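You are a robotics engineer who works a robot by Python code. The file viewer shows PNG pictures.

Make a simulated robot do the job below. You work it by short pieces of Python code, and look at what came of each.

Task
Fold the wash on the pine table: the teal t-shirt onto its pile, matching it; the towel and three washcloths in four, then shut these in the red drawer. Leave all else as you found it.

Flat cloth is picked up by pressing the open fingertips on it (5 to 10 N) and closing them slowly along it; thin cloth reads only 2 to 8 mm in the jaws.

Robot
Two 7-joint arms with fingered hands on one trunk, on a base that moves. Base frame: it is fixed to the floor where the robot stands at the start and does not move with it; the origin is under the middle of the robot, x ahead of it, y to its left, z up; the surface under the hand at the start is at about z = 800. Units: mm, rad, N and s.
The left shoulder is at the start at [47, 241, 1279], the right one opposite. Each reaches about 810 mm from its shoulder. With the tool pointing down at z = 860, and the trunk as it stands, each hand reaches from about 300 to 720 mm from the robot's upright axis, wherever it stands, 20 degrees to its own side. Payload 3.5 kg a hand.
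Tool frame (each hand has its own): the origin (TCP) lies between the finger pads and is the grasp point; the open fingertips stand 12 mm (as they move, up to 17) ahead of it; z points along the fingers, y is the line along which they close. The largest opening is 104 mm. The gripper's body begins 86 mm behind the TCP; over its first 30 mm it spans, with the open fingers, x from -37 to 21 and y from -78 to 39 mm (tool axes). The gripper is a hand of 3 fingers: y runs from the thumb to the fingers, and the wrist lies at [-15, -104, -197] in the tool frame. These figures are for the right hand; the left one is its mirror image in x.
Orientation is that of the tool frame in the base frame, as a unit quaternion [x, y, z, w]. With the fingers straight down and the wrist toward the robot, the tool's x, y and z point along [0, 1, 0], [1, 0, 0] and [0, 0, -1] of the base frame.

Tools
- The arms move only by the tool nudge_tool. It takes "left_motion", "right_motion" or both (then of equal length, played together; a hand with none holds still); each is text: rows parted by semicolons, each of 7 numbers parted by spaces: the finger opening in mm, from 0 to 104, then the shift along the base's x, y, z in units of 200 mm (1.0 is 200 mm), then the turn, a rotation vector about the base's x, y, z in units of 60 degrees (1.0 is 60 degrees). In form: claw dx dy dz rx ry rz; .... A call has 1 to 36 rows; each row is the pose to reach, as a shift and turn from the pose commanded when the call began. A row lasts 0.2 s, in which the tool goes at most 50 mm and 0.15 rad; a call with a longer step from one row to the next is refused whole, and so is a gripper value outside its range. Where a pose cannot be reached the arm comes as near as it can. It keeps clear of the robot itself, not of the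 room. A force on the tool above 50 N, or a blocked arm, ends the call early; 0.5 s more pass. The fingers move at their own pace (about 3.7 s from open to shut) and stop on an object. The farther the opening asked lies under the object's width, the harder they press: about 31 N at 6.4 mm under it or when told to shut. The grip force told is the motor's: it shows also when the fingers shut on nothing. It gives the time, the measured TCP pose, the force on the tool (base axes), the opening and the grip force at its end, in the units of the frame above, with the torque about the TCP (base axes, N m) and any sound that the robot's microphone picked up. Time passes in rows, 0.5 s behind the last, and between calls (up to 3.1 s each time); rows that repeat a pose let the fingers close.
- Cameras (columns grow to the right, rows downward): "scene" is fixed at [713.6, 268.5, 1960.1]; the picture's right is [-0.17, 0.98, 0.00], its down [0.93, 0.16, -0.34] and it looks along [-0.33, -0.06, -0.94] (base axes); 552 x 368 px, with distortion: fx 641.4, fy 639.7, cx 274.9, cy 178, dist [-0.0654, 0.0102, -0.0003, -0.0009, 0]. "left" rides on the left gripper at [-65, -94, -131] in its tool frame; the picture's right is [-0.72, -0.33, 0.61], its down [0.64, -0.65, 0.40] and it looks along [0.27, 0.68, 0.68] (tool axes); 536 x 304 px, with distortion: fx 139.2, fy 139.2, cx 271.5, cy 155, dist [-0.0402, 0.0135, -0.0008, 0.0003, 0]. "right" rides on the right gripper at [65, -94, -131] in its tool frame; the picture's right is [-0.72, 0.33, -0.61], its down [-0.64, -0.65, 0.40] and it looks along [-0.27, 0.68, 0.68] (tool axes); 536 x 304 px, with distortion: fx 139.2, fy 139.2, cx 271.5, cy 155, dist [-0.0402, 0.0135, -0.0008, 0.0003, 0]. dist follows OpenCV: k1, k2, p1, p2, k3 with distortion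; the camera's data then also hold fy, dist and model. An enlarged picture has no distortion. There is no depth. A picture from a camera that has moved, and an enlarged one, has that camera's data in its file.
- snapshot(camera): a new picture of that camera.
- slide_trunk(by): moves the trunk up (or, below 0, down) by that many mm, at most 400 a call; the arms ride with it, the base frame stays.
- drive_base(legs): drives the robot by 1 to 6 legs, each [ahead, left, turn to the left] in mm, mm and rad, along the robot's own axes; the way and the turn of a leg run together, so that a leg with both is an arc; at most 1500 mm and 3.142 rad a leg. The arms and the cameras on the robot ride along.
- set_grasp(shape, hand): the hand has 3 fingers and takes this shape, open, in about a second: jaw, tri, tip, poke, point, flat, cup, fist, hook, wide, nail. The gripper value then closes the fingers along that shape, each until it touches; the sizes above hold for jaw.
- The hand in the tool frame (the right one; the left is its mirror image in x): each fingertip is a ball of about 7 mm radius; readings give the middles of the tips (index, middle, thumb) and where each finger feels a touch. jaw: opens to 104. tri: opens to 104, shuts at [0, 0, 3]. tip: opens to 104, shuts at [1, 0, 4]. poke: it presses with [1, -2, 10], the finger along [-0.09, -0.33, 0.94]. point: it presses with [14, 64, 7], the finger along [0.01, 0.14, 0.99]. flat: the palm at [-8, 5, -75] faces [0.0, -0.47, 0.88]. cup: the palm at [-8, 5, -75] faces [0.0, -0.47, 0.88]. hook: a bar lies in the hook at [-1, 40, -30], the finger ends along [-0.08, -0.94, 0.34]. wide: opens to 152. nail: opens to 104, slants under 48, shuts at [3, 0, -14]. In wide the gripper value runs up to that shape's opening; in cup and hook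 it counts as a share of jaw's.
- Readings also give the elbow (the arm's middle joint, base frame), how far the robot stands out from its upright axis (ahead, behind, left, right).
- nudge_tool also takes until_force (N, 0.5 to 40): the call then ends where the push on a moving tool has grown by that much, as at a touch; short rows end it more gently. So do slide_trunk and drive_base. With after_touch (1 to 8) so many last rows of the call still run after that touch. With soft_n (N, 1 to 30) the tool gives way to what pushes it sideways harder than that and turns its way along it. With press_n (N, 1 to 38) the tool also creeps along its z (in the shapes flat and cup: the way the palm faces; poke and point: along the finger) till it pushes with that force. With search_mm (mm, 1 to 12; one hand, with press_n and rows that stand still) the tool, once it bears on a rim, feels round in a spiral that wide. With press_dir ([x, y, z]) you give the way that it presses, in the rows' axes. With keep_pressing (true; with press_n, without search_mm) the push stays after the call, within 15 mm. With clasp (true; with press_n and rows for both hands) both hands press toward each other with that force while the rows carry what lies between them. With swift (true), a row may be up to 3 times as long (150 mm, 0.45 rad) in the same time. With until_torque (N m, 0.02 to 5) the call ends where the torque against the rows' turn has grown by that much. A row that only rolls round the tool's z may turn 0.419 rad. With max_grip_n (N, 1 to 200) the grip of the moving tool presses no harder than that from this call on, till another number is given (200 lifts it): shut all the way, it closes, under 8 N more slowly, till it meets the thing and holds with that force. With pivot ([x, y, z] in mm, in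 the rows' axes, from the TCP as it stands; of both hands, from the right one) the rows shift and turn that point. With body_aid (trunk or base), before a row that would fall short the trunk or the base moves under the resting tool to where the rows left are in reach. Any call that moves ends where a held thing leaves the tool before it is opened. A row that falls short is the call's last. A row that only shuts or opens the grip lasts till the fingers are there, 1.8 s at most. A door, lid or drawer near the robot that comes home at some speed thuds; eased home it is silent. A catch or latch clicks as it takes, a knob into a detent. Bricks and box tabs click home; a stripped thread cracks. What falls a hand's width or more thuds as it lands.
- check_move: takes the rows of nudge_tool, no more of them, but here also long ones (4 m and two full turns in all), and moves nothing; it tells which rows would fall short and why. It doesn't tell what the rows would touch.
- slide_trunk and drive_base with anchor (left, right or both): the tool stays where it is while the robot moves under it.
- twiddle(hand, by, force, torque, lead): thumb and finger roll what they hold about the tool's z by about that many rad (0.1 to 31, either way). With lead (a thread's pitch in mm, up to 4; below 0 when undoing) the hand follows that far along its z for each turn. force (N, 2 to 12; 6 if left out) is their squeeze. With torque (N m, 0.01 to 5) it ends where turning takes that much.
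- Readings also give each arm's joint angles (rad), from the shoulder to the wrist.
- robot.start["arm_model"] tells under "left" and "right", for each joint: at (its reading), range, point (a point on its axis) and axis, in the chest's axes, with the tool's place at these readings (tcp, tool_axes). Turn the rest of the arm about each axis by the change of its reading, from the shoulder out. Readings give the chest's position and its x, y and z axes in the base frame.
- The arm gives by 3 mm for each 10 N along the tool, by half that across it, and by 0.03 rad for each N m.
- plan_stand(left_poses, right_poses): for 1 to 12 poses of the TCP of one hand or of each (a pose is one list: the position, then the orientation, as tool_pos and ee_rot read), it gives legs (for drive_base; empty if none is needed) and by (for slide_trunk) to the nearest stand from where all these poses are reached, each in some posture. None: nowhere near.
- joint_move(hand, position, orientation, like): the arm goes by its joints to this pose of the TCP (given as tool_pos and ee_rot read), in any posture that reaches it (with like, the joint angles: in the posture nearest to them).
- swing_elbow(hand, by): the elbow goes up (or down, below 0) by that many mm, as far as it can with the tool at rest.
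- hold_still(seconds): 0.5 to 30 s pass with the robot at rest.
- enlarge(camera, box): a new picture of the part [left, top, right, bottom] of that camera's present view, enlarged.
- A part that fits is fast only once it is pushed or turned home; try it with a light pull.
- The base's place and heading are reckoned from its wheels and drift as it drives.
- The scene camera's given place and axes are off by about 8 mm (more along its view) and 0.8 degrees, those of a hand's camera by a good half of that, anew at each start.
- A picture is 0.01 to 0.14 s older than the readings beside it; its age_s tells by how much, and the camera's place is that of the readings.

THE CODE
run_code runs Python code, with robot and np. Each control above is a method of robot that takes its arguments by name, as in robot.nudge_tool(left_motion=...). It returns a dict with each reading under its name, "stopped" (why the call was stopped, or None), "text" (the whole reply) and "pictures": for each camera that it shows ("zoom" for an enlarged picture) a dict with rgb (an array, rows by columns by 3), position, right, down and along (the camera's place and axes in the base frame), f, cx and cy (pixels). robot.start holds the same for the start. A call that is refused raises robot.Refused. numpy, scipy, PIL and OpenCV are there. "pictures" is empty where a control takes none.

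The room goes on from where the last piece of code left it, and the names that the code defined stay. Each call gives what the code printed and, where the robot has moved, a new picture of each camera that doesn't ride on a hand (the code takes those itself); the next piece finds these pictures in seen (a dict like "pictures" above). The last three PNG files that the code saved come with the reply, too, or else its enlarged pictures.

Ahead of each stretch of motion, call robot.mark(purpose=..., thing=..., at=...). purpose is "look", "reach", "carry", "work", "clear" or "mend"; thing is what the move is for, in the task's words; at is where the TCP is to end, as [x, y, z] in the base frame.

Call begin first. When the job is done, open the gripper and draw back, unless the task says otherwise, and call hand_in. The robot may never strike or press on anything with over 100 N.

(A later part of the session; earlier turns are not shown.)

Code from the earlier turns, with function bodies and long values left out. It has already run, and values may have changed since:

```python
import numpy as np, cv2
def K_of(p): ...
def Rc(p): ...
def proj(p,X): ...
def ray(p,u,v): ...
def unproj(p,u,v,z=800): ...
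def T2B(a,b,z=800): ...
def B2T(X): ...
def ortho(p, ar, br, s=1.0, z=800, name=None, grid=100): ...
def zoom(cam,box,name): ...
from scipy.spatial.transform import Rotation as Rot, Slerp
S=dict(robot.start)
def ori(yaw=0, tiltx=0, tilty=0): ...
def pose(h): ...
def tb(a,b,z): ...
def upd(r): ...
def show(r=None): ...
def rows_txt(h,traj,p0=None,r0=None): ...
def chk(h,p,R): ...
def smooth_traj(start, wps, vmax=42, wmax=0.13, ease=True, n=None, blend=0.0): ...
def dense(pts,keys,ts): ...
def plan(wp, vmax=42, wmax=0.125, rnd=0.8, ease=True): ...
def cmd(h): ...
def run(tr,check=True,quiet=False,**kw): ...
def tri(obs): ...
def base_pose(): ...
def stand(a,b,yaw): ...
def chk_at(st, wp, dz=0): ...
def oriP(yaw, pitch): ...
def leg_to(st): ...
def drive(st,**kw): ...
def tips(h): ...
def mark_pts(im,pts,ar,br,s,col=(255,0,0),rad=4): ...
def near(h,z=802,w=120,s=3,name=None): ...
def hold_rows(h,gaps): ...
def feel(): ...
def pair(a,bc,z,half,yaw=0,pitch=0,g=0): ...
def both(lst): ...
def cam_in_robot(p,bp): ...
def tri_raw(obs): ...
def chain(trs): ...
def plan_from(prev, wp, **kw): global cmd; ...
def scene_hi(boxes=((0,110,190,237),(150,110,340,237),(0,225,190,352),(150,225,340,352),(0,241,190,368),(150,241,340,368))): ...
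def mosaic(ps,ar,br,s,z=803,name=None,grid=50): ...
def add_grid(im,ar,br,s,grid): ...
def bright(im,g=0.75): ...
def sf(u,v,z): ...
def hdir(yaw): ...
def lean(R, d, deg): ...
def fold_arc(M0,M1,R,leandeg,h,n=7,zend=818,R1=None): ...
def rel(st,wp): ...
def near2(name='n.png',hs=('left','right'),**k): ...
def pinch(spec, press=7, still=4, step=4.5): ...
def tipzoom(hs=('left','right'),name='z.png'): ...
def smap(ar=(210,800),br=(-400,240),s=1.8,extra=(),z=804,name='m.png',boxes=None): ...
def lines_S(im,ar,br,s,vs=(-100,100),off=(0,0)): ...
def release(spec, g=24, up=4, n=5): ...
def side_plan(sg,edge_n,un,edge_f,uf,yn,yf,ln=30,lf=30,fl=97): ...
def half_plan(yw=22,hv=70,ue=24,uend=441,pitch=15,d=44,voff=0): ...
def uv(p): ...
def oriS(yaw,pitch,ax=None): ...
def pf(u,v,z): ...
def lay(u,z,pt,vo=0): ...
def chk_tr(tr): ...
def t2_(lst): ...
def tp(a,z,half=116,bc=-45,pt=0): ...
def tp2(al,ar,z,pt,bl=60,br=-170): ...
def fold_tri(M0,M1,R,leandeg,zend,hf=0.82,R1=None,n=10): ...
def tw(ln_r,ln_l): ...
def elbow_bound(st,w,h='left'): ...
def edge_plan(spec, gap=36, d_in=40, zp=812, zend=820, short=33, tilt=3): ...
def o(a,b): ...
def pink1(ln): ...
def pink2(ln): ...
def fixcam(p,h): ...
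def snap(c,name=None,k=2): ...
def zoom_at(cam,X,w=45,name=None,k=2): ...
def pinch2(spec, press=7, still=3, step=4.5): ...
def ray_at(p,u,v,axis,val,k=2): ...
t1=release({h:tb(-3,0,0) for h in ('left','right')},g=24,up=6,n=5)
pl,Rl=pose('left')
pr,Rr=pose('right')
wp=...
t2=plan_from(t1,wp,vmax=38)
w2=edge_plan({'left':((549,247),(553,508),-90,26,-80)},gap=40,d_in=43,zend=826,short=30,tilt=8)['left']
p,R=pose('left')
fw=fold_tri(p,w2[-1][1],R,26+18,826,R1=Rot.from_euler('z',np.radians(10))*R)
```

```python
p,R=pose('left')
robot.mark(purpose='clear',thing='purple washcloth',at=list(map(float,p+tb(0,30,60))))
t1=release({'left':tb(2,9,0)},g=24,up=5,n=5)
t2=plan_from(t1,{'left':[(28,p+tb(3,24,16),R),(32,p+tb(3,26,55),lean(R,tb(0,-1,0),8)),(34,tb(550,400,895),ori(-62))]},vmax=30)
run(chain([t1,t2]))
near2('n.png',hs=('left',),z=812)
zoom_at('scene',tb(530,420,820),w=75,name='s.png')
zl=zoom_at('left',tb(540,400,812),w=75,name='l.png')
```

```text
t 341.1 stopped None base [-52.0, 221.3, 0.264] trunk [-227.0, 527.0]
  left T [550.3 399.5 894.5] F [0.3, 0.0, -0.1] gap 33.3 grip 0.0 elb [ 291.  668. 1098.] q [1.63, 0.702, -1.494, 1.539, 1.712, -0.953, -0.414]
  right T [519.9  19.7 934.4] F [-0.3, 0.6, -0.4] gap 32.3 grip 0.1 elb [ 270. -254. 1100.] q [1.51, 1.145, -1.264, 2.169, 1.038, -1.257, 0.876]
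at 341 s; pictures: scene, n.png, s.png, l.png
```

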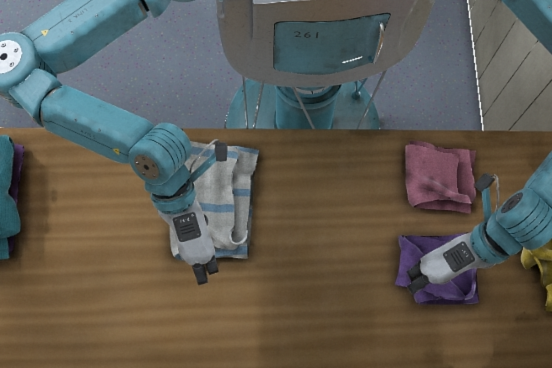

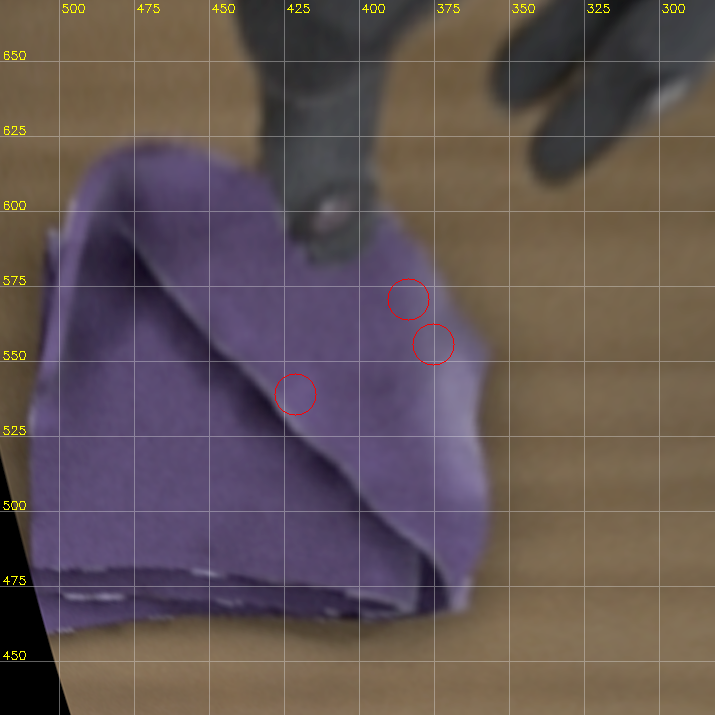

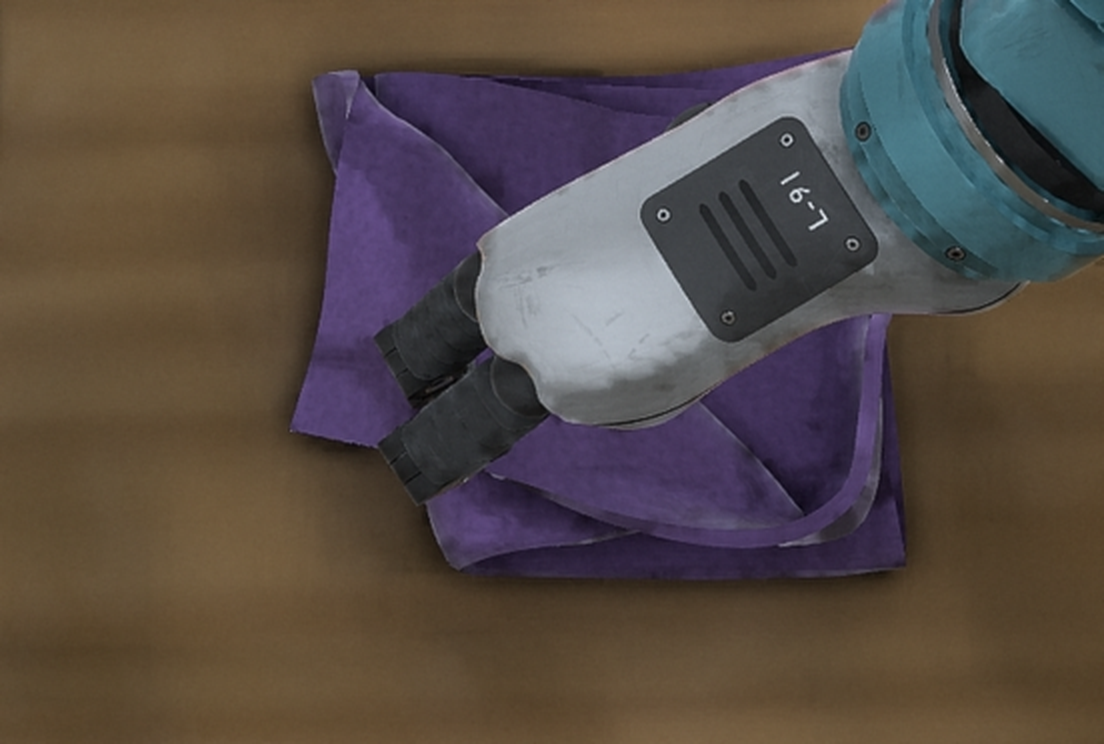

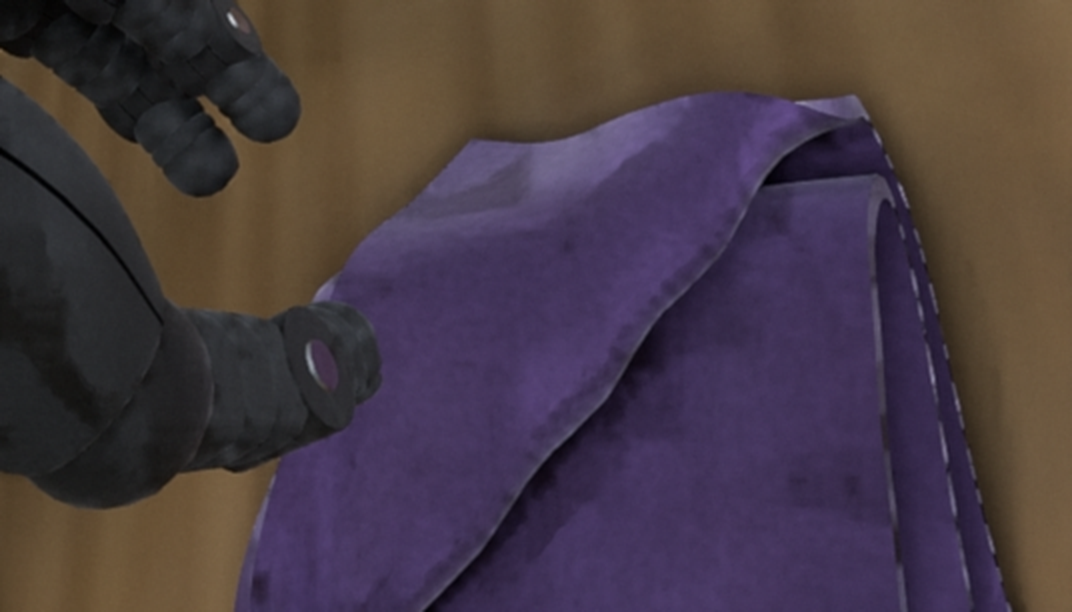

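```python
zs=zoom_at('scene',tb(530,420,820),w=75)
def sc_off(p,off):
    q=dict(p); q['position']=np.array(p['position'])+tb(*off,0); return q
for off in [(12,-2)]:
    zs2=sc_off(zs,off)
    print('corner',t2_([(zl,472,140),(zs2,291,431)]))
    print('near right outer',t2_([(zl,856,96),(zs2,313,77)]))
    print('inner roll',t2_([(zl,878,176),(zs2,376,75)]))
    print('far right',t2_([(zl,316,298),(zs2,440,540)]))
print(B2T(zl['position']))
```

```text
corner (array([554.2, 355.8, 808. ]), [0.2, 0.2])
near right outer (array([466. , 366. , 815.5]), [0.9, 0.9])
inner roll (array([465.7, 382.3, 815.2]), [1.2, 1.2])
far right (array([586.6, 391.8, 826.5]), [5.6, 5.6])
[ 447.15920903  449.1390511  1025.5       ]
at 341 s; pictures: 847_zoom.png
```

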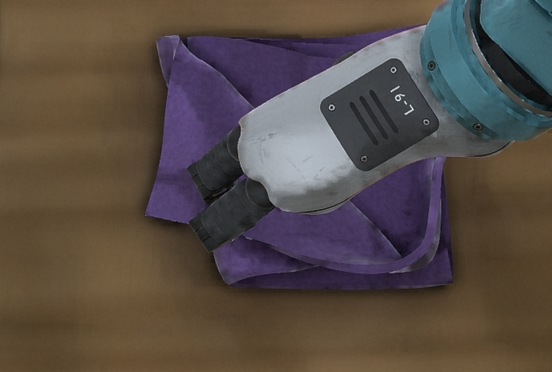

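```python
y=-hdir(-68)            # from the outer fingers toward the thumb
E=tb(548,357,812); gap=24; d_in=25
R=lean(ori(-68),-y,9)
p0=E+y*(d_in-7-gap/2); p1=E+y*(d_in-7)
robot.mark(purpose='mend',thing='purple washcloth',at=list(map(float,p1)))
run(plan({'left':[(gap,p0+[0,0,45],R),(gap,p0+[0,0,8],R)]},vmax=24),quiet=True)
pinch2({'left':(gap,p1-p0,7)},press=6)
p,R=pose('left')
tgt=tb(486,480,832)
d=(tgt-p)*[1,1,0]; d/=np.linalg.norm(d)
Rend=lean(ori(-36),-hdir(-36),22)
fw=fold_tri(p,tgt,R,0,832,hf=0.95)
sl=Slerp([0,1],Rot.concatenate([R,Rend]))
fw=[(0,q,sl((k+1)/10)) for k,(g,q,_) in enumerate(fw)]
print([np.round(B2T(x[1])) for x in fw])
if S['left_finger_gap']>1.5: run(plan({'left':fw[:5]},vmax=22))
tipzoom(('left',))
zoom_at('scene',tb(530,420,820),w=75,name='s.png')
```

```text
t 345.5 stopped None base [-52.0, 221.3, 0.264] trunk [-227.0, 527.0]
  left T [541.2 373.9 814.8] F [-0.6, -2.3, 4.1] gap 0.0 grip 30.6 elb [ 329.  606. 1081.] q [1.604, 0.457, -1.634, 1.351, 1.607, -1.058, -0.415]
  right T [519.7  19.7 934.3] F [-1.2, 0.9, -0.4] gap 32.3 grip 0.1 elb [ 270. -254. 1099.] q [1.511, 1.145, -1.262, 2.171, 1.04, -1.258, 0.876]
    left [[537.1, 369.2, 809.9], [550.2, 378.9, 810.8], [540.7, 377.9, 811.0]] [0.12, -0.1, 0.0]
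[array([536., 385., 830.]), array([530., 395., 845.]), array([525., 406., 860.]), array([519., 416., 875.]), array([514., 427., 880.]), array([508., 438., 871.]), array([503., 448., 861.]), array([497., 459., 851.]), array([492., 469., 842.]), array([486., 480., 832.])]
at 346 s; pictures: scene, z.png, s.png
```

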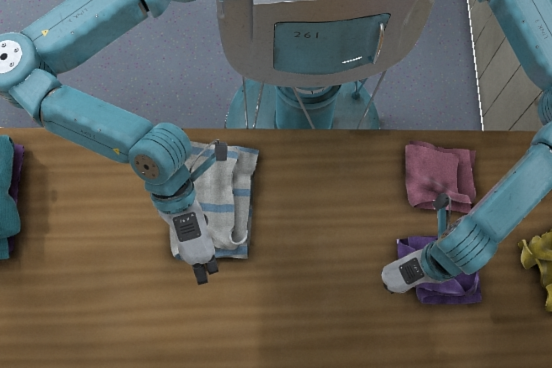

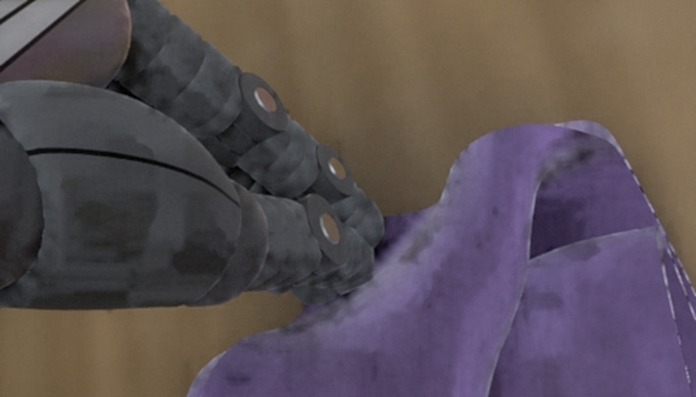

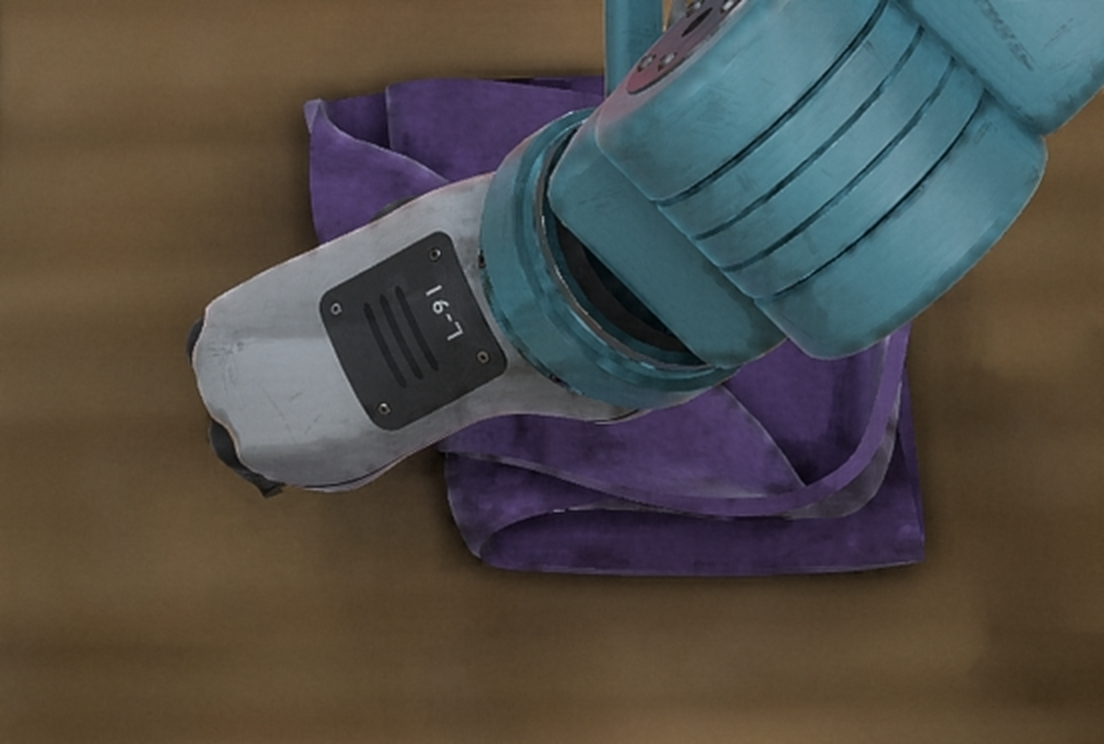

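```python
p,R=pose('left')
robot.mark(purpose='mend',thing='purple washcloth',at=list(map(float,p+[0,0,50])))
run(plan({'left':[(6,p-y*4+[0,0,14],R),(30,p-y*10+[0,0,55],lean(ori(-68),-y,6))]},vmax=16))
near2('n.png',hs=('left',),z=810)
zs=zoom_at('scene',tb(530,420,820),w=75,name='s.png')
zl=zoom_at('left',tb(540,400,812),w=60,name='l.png')
```

```text
t 347.4 stopped None base [-52.0, 221.3, 0.264] trunk [-227.0, 527.0]
  left T [544.7 366.1 867.2] F [-0.1, -0.6, -0.1] gap 27.7 grip 0.0 elb [ 317.  631. 1091.] q [1.621, 0.553, -1.527, 1.459, 1.667, -1.028, -0.435]
  right T [519.9  19.7 934.4] F [-0.8, 0.7, -0.2] gap 32.3 grip 0.0 elb [ 270. -255. 1099.] q [1.511, 1.145, -1.262, 2.171, 1.04, -1.258, 0.876]
at 347 s; pictures: scene, n.png, s.png, l.png
```

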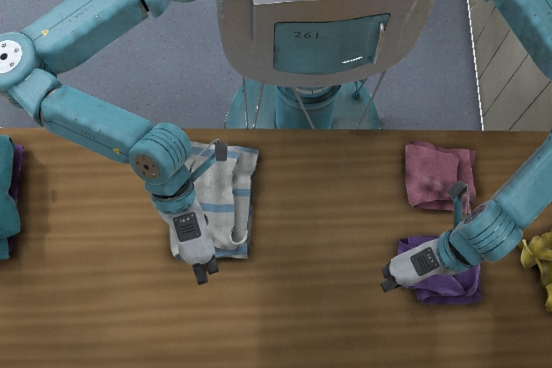

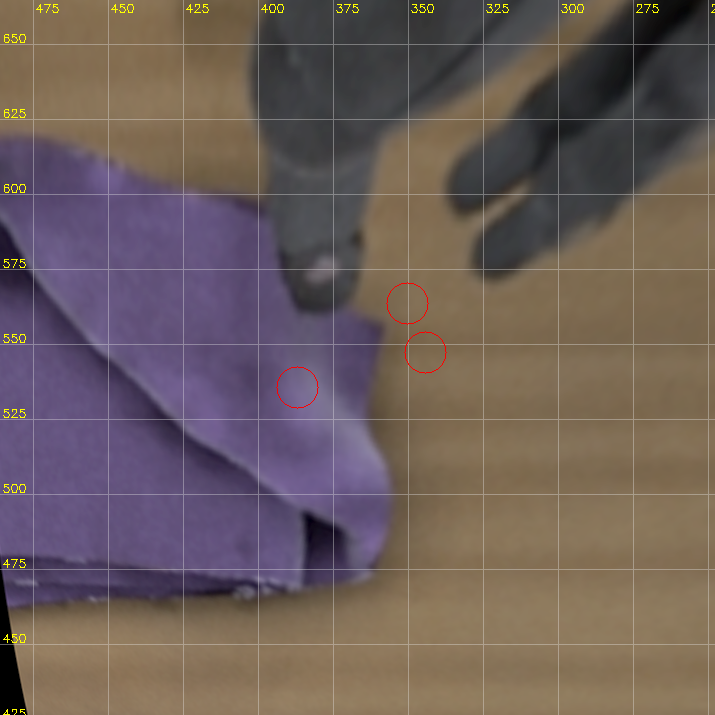

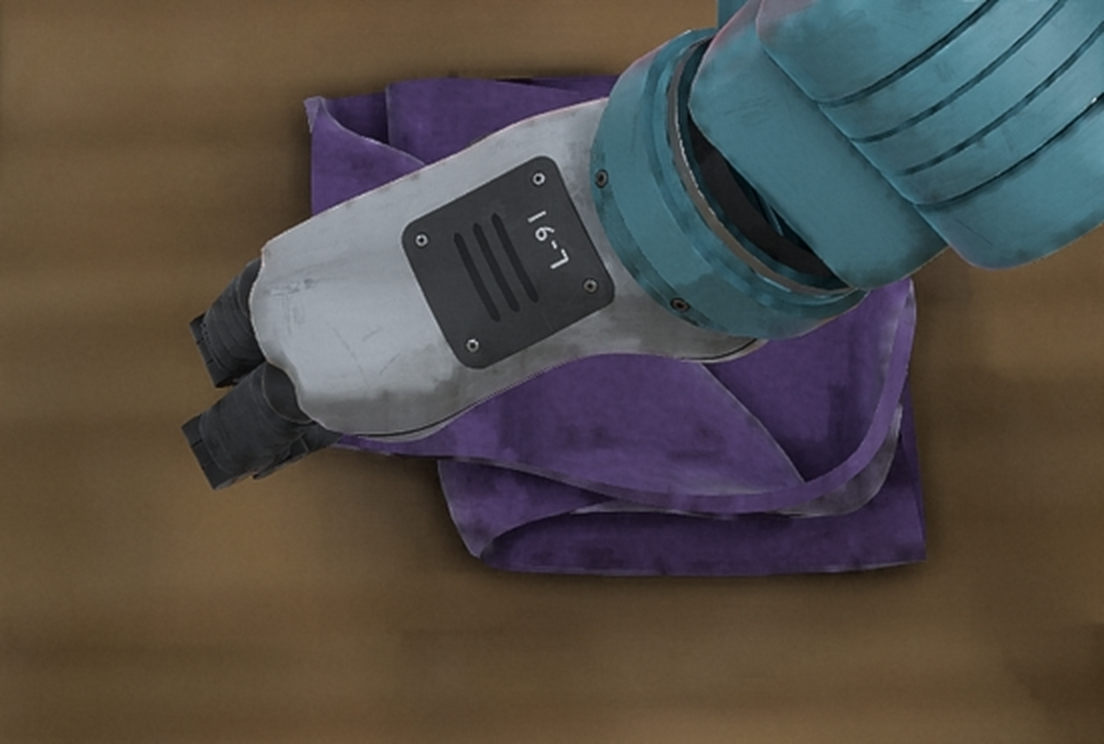

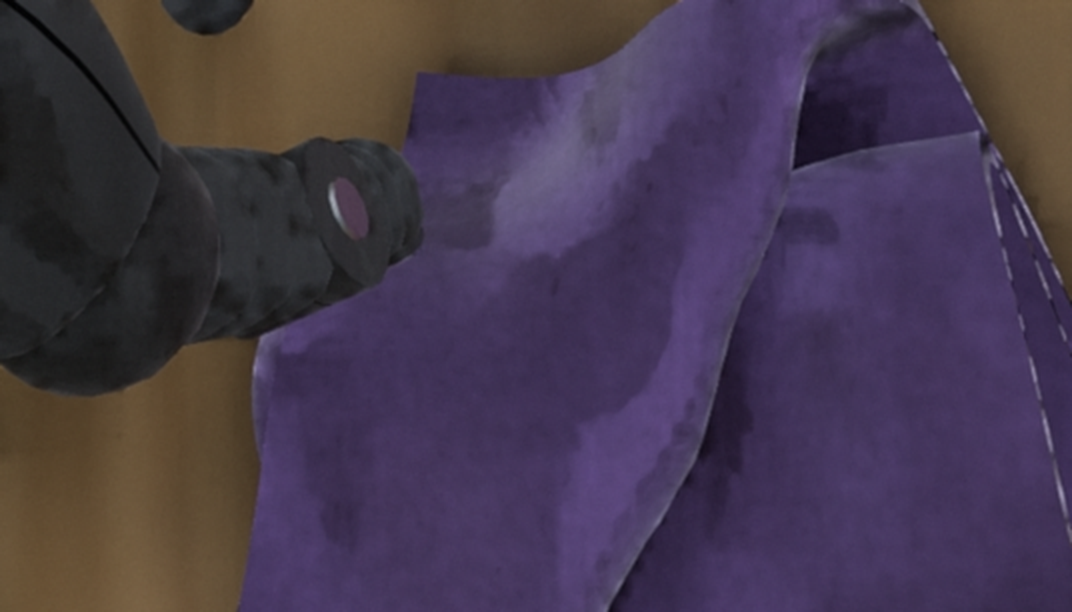

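```python
def curve3(pa,ca,pb,cb,k=2):
    # points ca in picture pa, polyline cb in picture pb (display pixels, scale k)
    cb=np.array(cb,float); t=np.linspace(0,len(cb)-1,200); D=np.c_[np.interp(t,range(len(cb)),cb[:,0]),np.interp(t,range(len(cb)),cb[:,1])]
    for u,v in ca:
        best=min((tri([(pa,u/k-.25,v/k-.25),(pb,x/k-.25,y_/k-.25)])+((round(x),round(y_)),) for x,y_ in D),key=lambda r:r[1][0])
        print((u,v),best)
zl=zoom_at('left',tb(560,430,825),w=75,name='l.png')
zs=zoom_at('scene',tb(545,430,820),w=50,name='s.png')
```

```text
at 347 s; pictures: l.png, s.png
```

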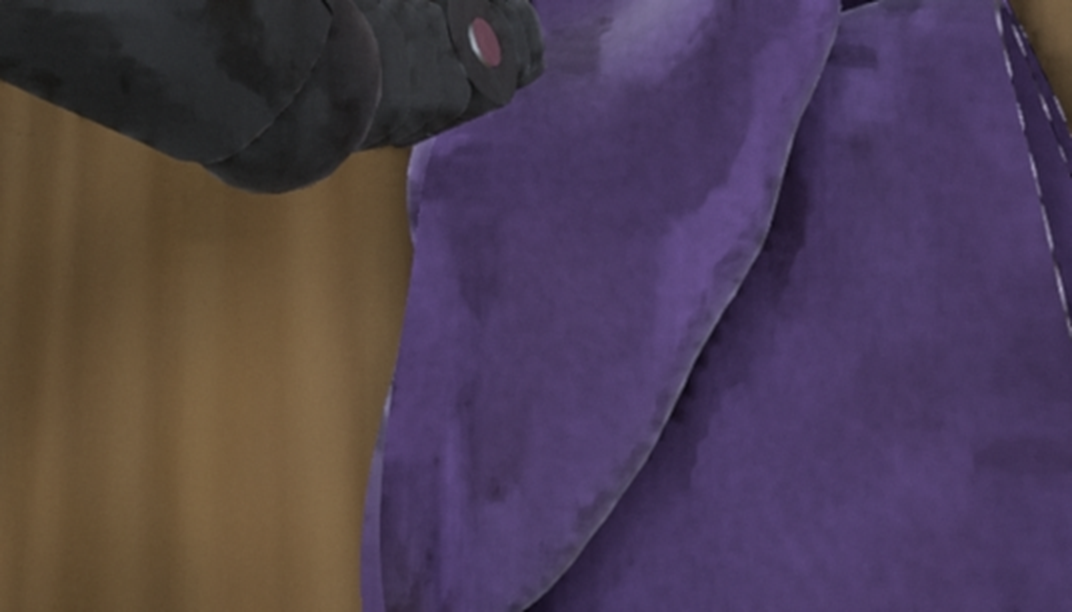

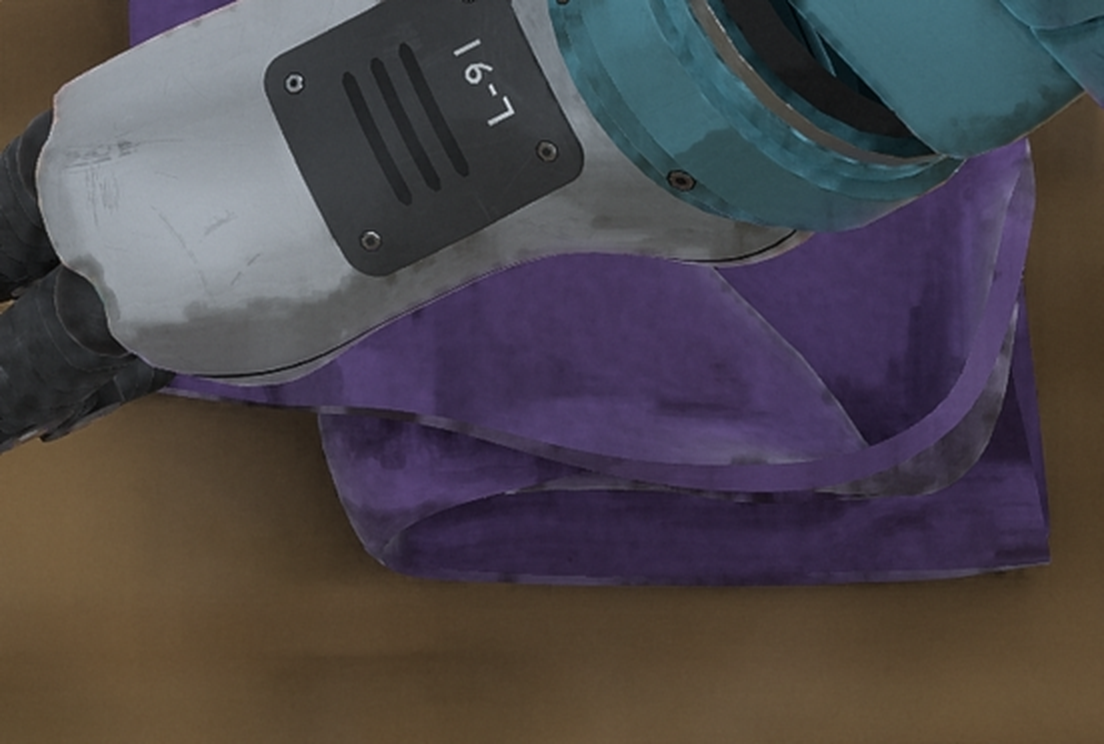

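```python
zs2=sc_off(zs,(12,-2))
cb=[(160,388),(240,400),(320,408),(410,413),(500,437),(600,465),(700,478),(800,478),(880,460)]
curve3(zl,[(432,145),(418,220),(412,270),(398,360),(380,450),(370,530),(370,600)],zs2,cb)
cb2=[(320,415),(335,480),(360,540),(390,568)]
curve3(zl,[(408,175),(410,225)],zs2,cb2)
```

```text
(432, 145) (array([568.2, 401.2, 843.1]), [0.1, 0.1], (426, 417))
(418, 220) (array([571.9, 413.5, 844.4]), [0.0, 0.0], (506, 439))
(412, 270) (array([574.2, 421.6, 844.4]), [0.1, 0.1], (558, 453))
(398, 360) (array([577.4, 435.1, 846.2]), [0.1, 0.1], (647, 471))
(380, 450) (array([579.2, 446.9, 850.4]), [0.1, 0.1], (727, 478))
(370, 530) (array([579.7, 456.8, 853.5]), [0.0, 0.0], (795, 478))
(370, 600) (array([578.4, 464.6, 856. ]), [0.1, 0.1], (848, 467))
(408, 175) (array([589.6, 401.8, 820.7]), [3.2, 3.2], (390, 568))
(410, 225) (array([590.1, 407. , 818.6]), [7.8, 7.8], (390, 568))
at 347 s; pictures: none, as the robot has not moved
```

```python
Rg=ori(-60); C=tb(548,388,837)
t1=plan({'left':[(38,C+[0,0,22],Rg),(38,C,Rg)]},vmax=16)
t2={'left':[(38*(1-k/9),C+[0,0,1.5*k/9],Rg) for k in range(1,10)]+[(0,C+[0,0,1.5],Rg)]}
robot.mark(purpose='mend',thing='purple washcloth',at=list(map(float,C)))
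run(chain([t1,t2]))
tipzoom(('left',))
zs=zoom_at('scene',tb(530,420,820),w=75,name='s.png')
```

```text
t 351.5 stopped None base [-52.0, 221.3, 0.264] trunk [-227.0, 527.0]
  left T [547.6 388.6 838.1] F [-0.1, -0.6, 0.0] gap 3.6 grip 31.5 elb [ 294.  659. 1073.] q [1.538, 0.667, -1.538, 1.524, 1.616, -0.848, -0.365]
  right T [519.9  19.8 934.4] F [-0.6, 0.8, -0.2] gap 32.3 grip 0.0 elb [ 270. -254. 1100.] q [1.508, 1.145, -1.264, 2.169, 1.038, -1.255, 0.876]
at 352 s; pictures: scene, z.png, s.png
```

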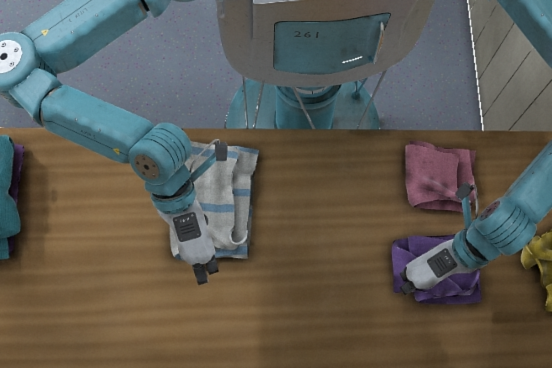

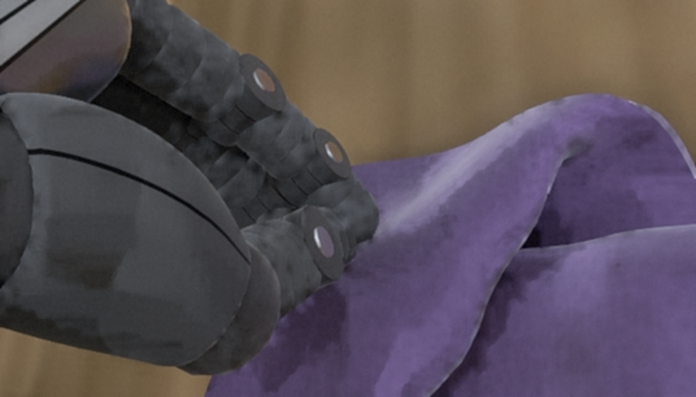

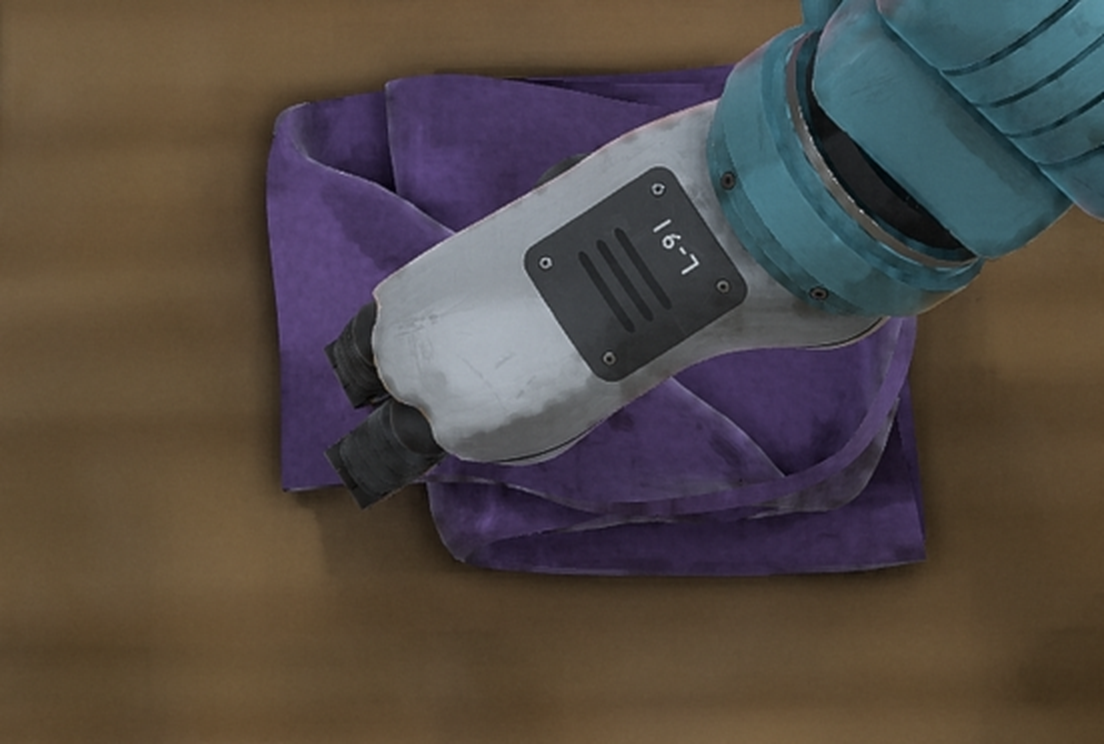

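```python
Rg=lean(ori(-85),tb(0,-1,0),10)
run(plan({'left':[(6,C+tb(0,-2,14),ori(-60)),(38,tb(545,364,868),Rg)]},vmax=16))
near2('n.png',hs=('left',),z=806)
zs=zoom_at('scene',tb(530,420,820),w=75,name='s.png')
zl=zoom_at('left',tb(535,385,812),w=60,name='l.png')
```

```text
t 353.2 stopped None base [-52.0, 221.3, 0.264] trunk [-227.0, 527.0]
  left T [545.1 363.5 868.2] F [-0.6, -0.2, -0.1] gap 37.3 grip 0.0 elb [ 330.  607. 1091.] q [1.621, 0.459, -1.499, 1.311, 1.768, -1.183, -0.789]
  right T [519.9  19.9 934.5] F [-0.5, 1.0, -0.3] gap 32.3 grip 0.1 elb [ 270. -254. 1100.] q [1.508, 1.145, -1.264, 2.169, 1.038, -1.255, 0.876]
at 353 s; pictures: scene, n.png, s.png, l.png
```

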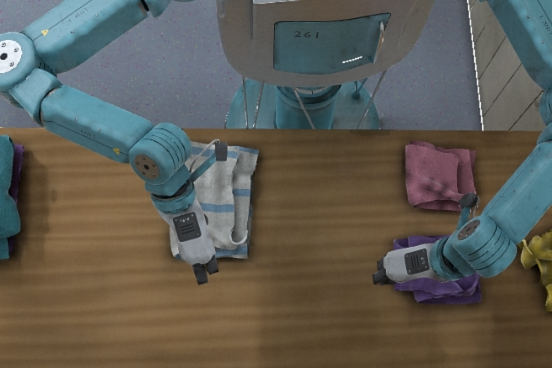

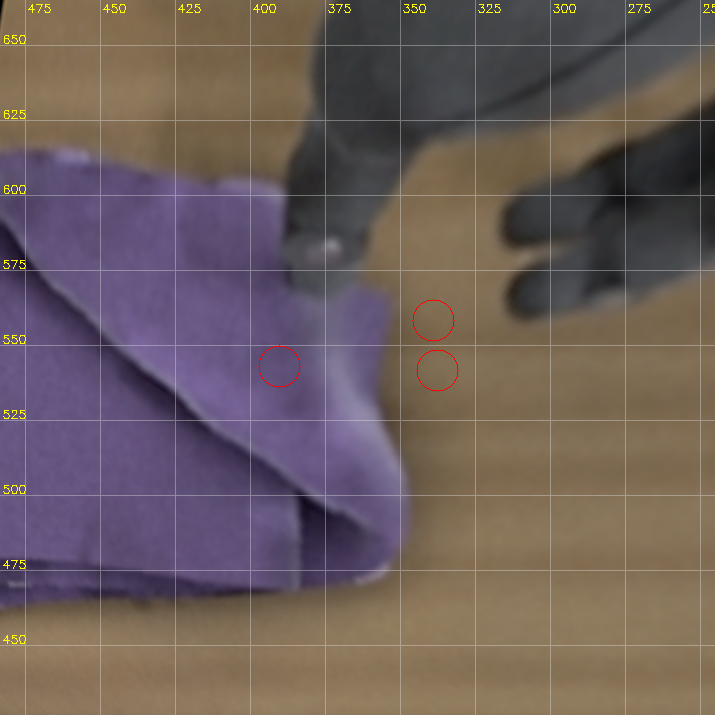

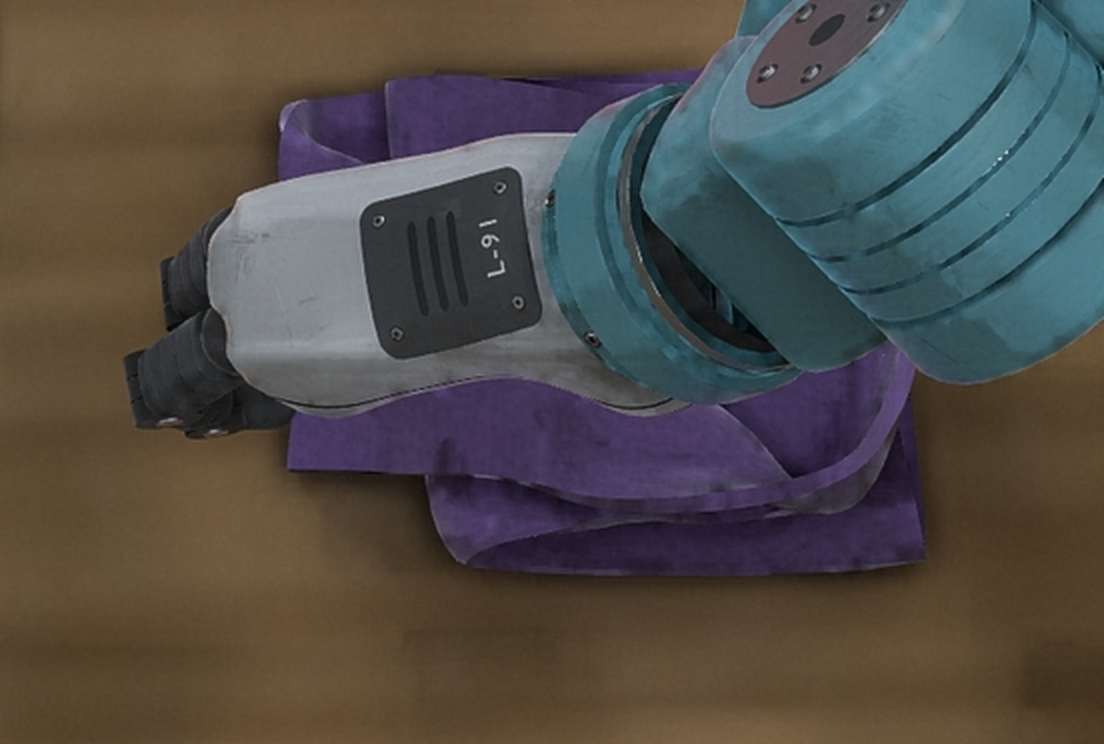

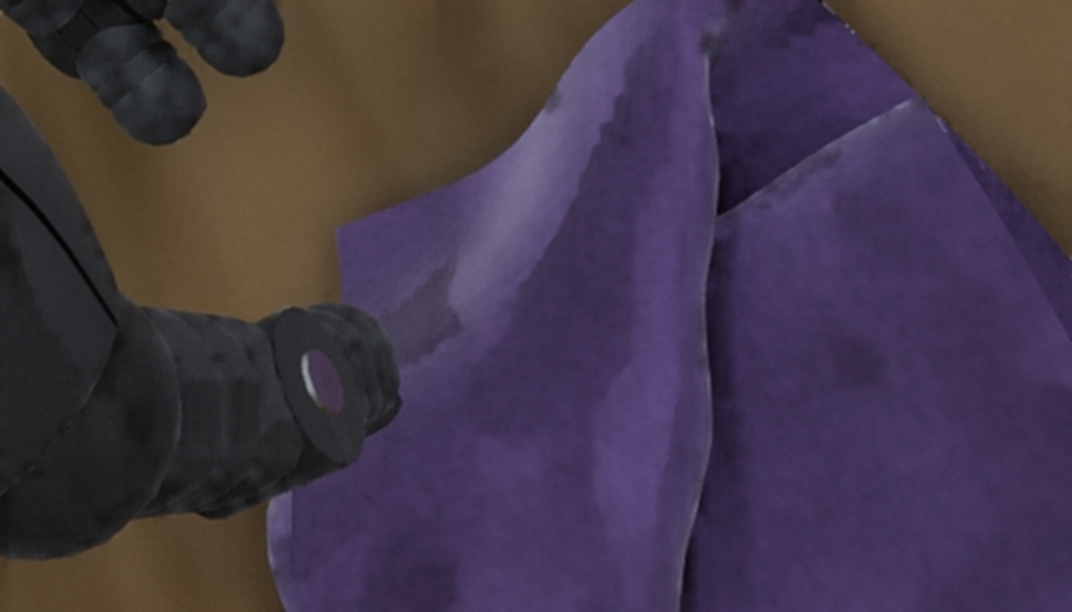

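```python
Rg=lean(ori(-86),tb(0,-1,0),2); g=54
th_off=Rg.apply([0,-(g/2+8),2])
A=tb(547,398,848)-th_off; Bm=tb(549,384,830)-th_off; Cc=tb(550,372,814.5)-th_off
print(np.round(B2T(A)),np.round(B2T(Cc)))
robot.mark(purpose='mend',thing='purple washcloth',at=list(map(float,Cc)))
run(plan({'left':[(g,A,Rg),(g,Bm,Rg),(g,Cc,Rg)]},vmax=11))
near2('n.png',hs=('left',),z=804)
tipzoom(('left',))
```

```text
[549. 363. 849.] [552. 337. 815.]
t 355.1 stopped None base [-52.0, 221.3, 0.264] trunk [-227.0, 527.0]
  left T [552.  337.3 816.4] F [0.1, 0.2, 3.1] gap 53.5 grip 0.1 elb [ 330.  590. 1054.] q [1.494, 0.401, -1.48, 1.18, 1.834, -1.066, -0.96]
  right T [519.7  19.8 934.5] F [-0.6, 0.8, -0.2] gap 32.3 grip 0.1 elb [ 270. -254. 1100.] q [1.508, 1.145, -1.264, 2.169, 1.038, -1.255, 0.876]
at 355 s; pictures: scene, n.png, z.png
```

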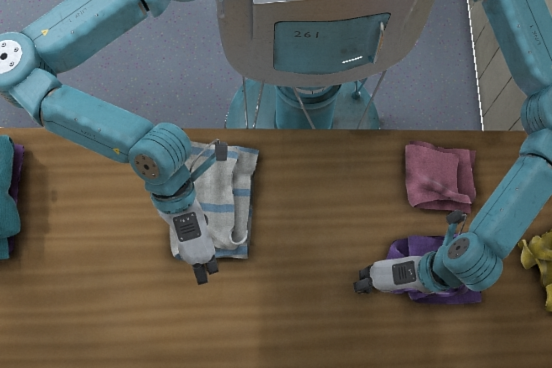

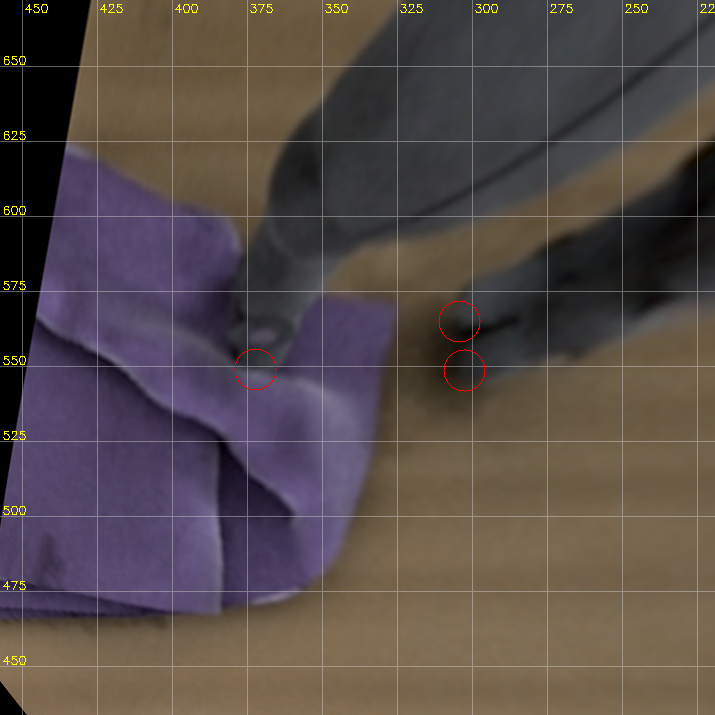

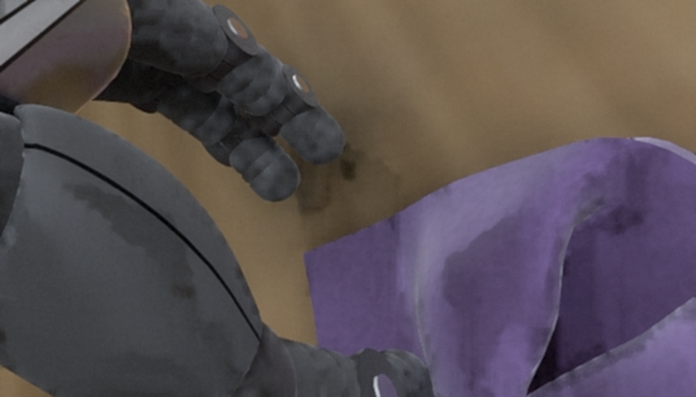

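```python
p,R=pose('left'); T0=tips('left')[2]; print(np.round([B2T(t) for t in tips('left')],1))
rows=[]
def th_pose(Tp,g,tl):
    Rk=lean(ori(-86),tb(0,-1,0),tl); return (g,Tp-Rk.apply([0,-(g/2+8),2.5]),Rk)
for g,tl,s in [(52,4,0),(50,6,0),(47,6.5,0),(43,7,0),(39,7.5,1),(35,8,2),(31,8.5,3),(27,9,4),(23,10,5),(19,11,6),(14,12,6),(9,13,6),(4,14,6),(0,14,6),(0,14,6)]:
    rows.append(th_pose(T0+tb(0,-s,-0.5),g,tl))
print([np.round(B2T(r[1])) for r in rows[::3]])
run({'left':rows},press_n=7)
print(np.round([B2T(t) for t in tips('left')],1))
tipzoom(('left',))
```

```text
[[548.7 302.7 811. ]
 [565.1 304.4 811. ]
 [548.8 372.4 814.4]]
[array([551., 338., 814.]), array([551., 343., 813.]), array([550., 346., 813.]), array([550., 349., 813.]), array([549., 356., 814.])]
t 358.7 stopped None base [-52.0, 221.2, 0.264] trunk [-227.0, 527.0]
  left T [549.2 355.4 813.3] F [-0.3, -4.2, 8.4] gap 0.0 grip 2.2 elb [ 338.  581. 1071.] q [1.562, 0.372, -1.567, 1.204, 1.71, -1.131, -0.836]
  right T [519.4  19.4 934.6] F [-1.5, 0.3, -0.2] gap 32.3 grip 0.0 elb [ 270. -255. 1100.] q [1.508, 1.145, -1.264, 2.169, 1.038, -1.255, 0.876]
[[544.  352.  807.7]
 [560.3 354.3 807.9]
 [550.  361.4 810.7]]
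at 359 s; pictures: scene, z.png
```

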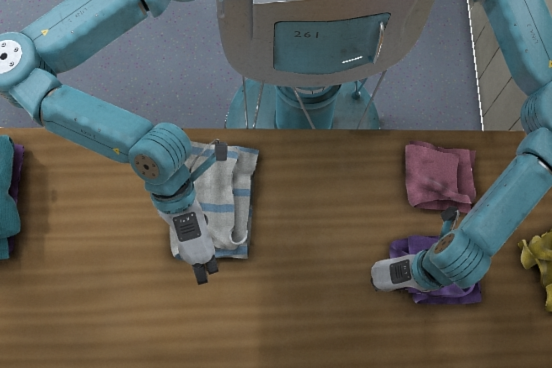

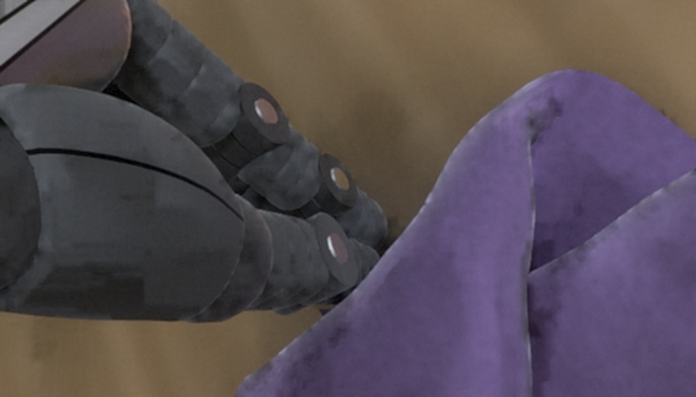

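```python
p,R=pose('left')
Rg=lean(ori(-80),tb(0,-1,0),4)
run(plan({'left':[(4,p+tb(0,-8,12),R),(40,tb(545,345,872),Rg)]},vmax=18))
near2('n.png',hs=('left',),z=806)
zs=zoom_at('scene',tb(530,420,820),w=75,name='s.png')
zl=zoom_at('left',tb(535,385,812),w=60,name='l.png')
```

```text
t 360.6 stopped None base [-52.0, 221.3, 0.264] trunk [-227.0, 527.0]
  left T [545.5 347.8 867.7] F [0.0, -0.3, -0.3] gap 35.0 grip 0.1 elb [ 325.  613. 1082.] q [1.585, 0.483, -1.468, 1.361, 1.752, -1.098, -0.702]
  right T [519.9  19.6 934.4] F [-1.0, 0.5, 0.3] gap 32.3 grip 0.0 elb [ 270. -255. 1100.] q [1.508, 1.145, -1.264, 2.169, 1.038, -1.255, 0.876]
at 361 s; pictures: scene, n.png, s.png, l.png
```

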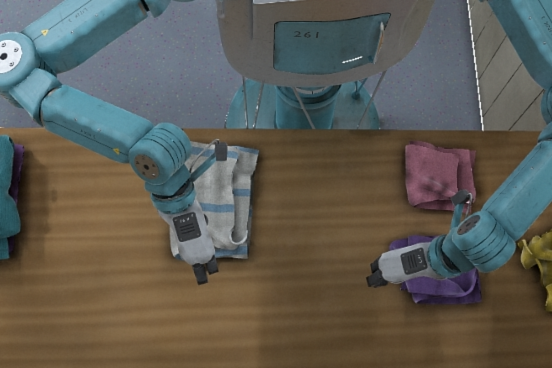

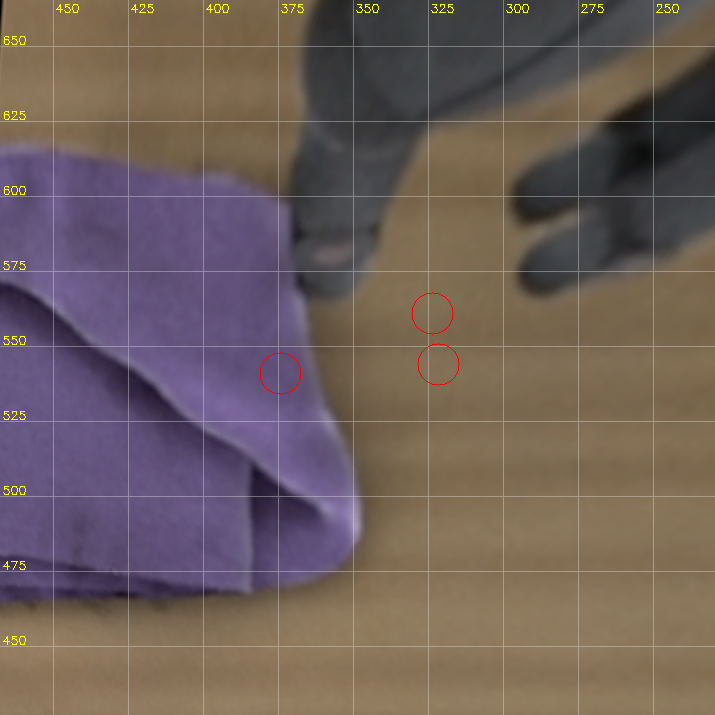

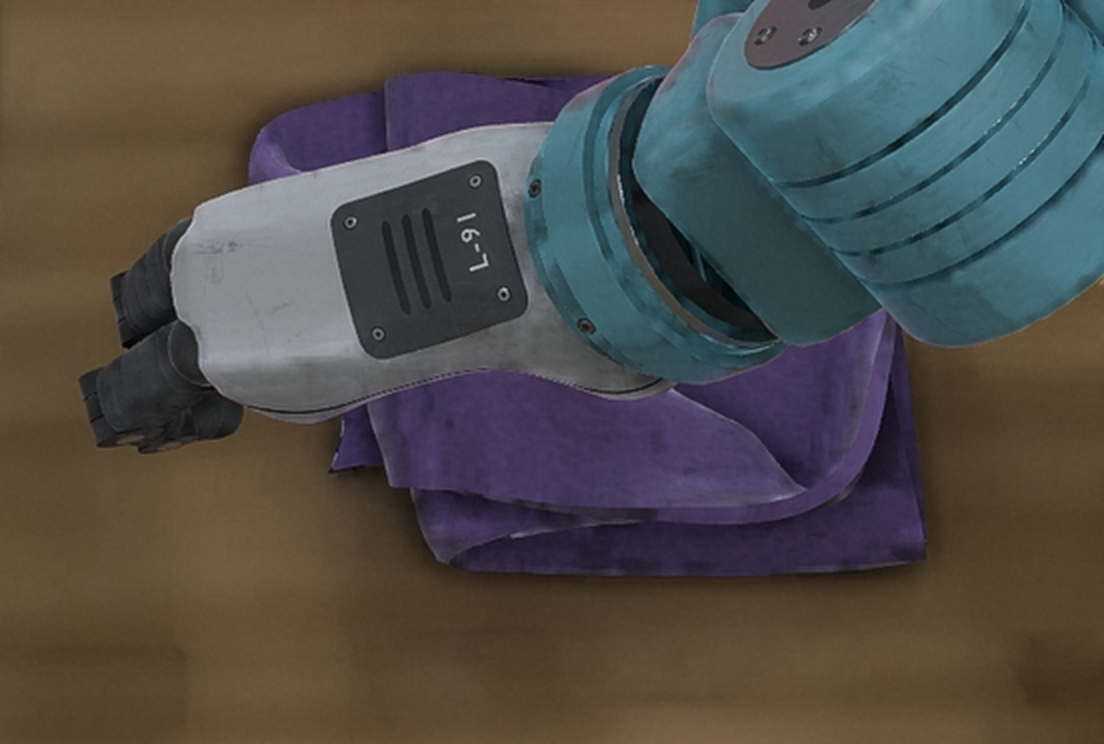

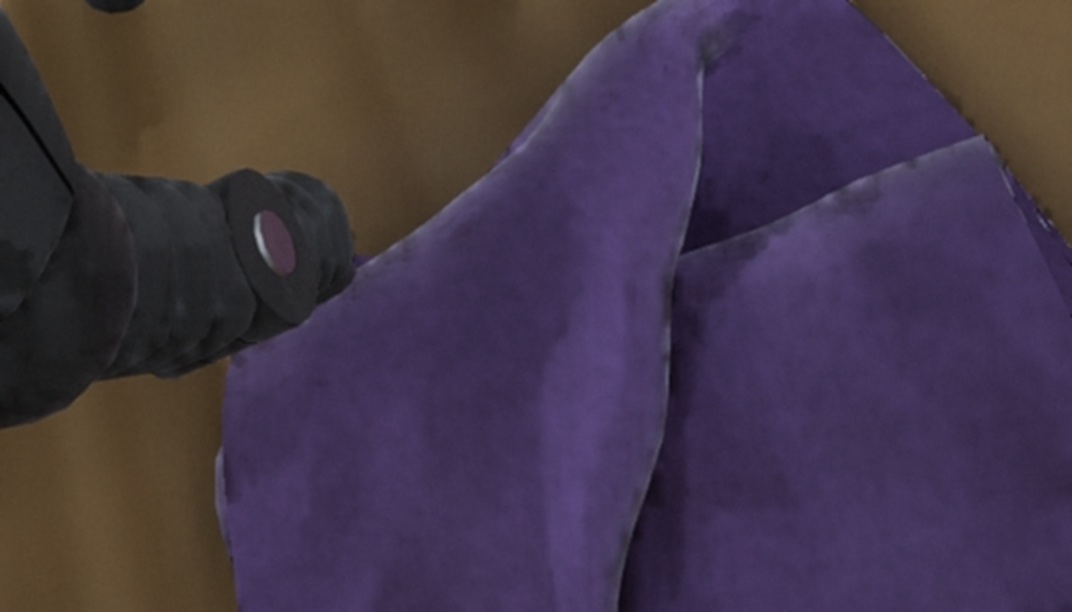

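```python
zl=zoom_at('left',tb(565,420,830),w=70,name='l.png')
zs=zoom_at('scene',tb(550,420,820),w=46,name='s.png')
```

```text
at 361 s; pictures: l.png, s.png
```

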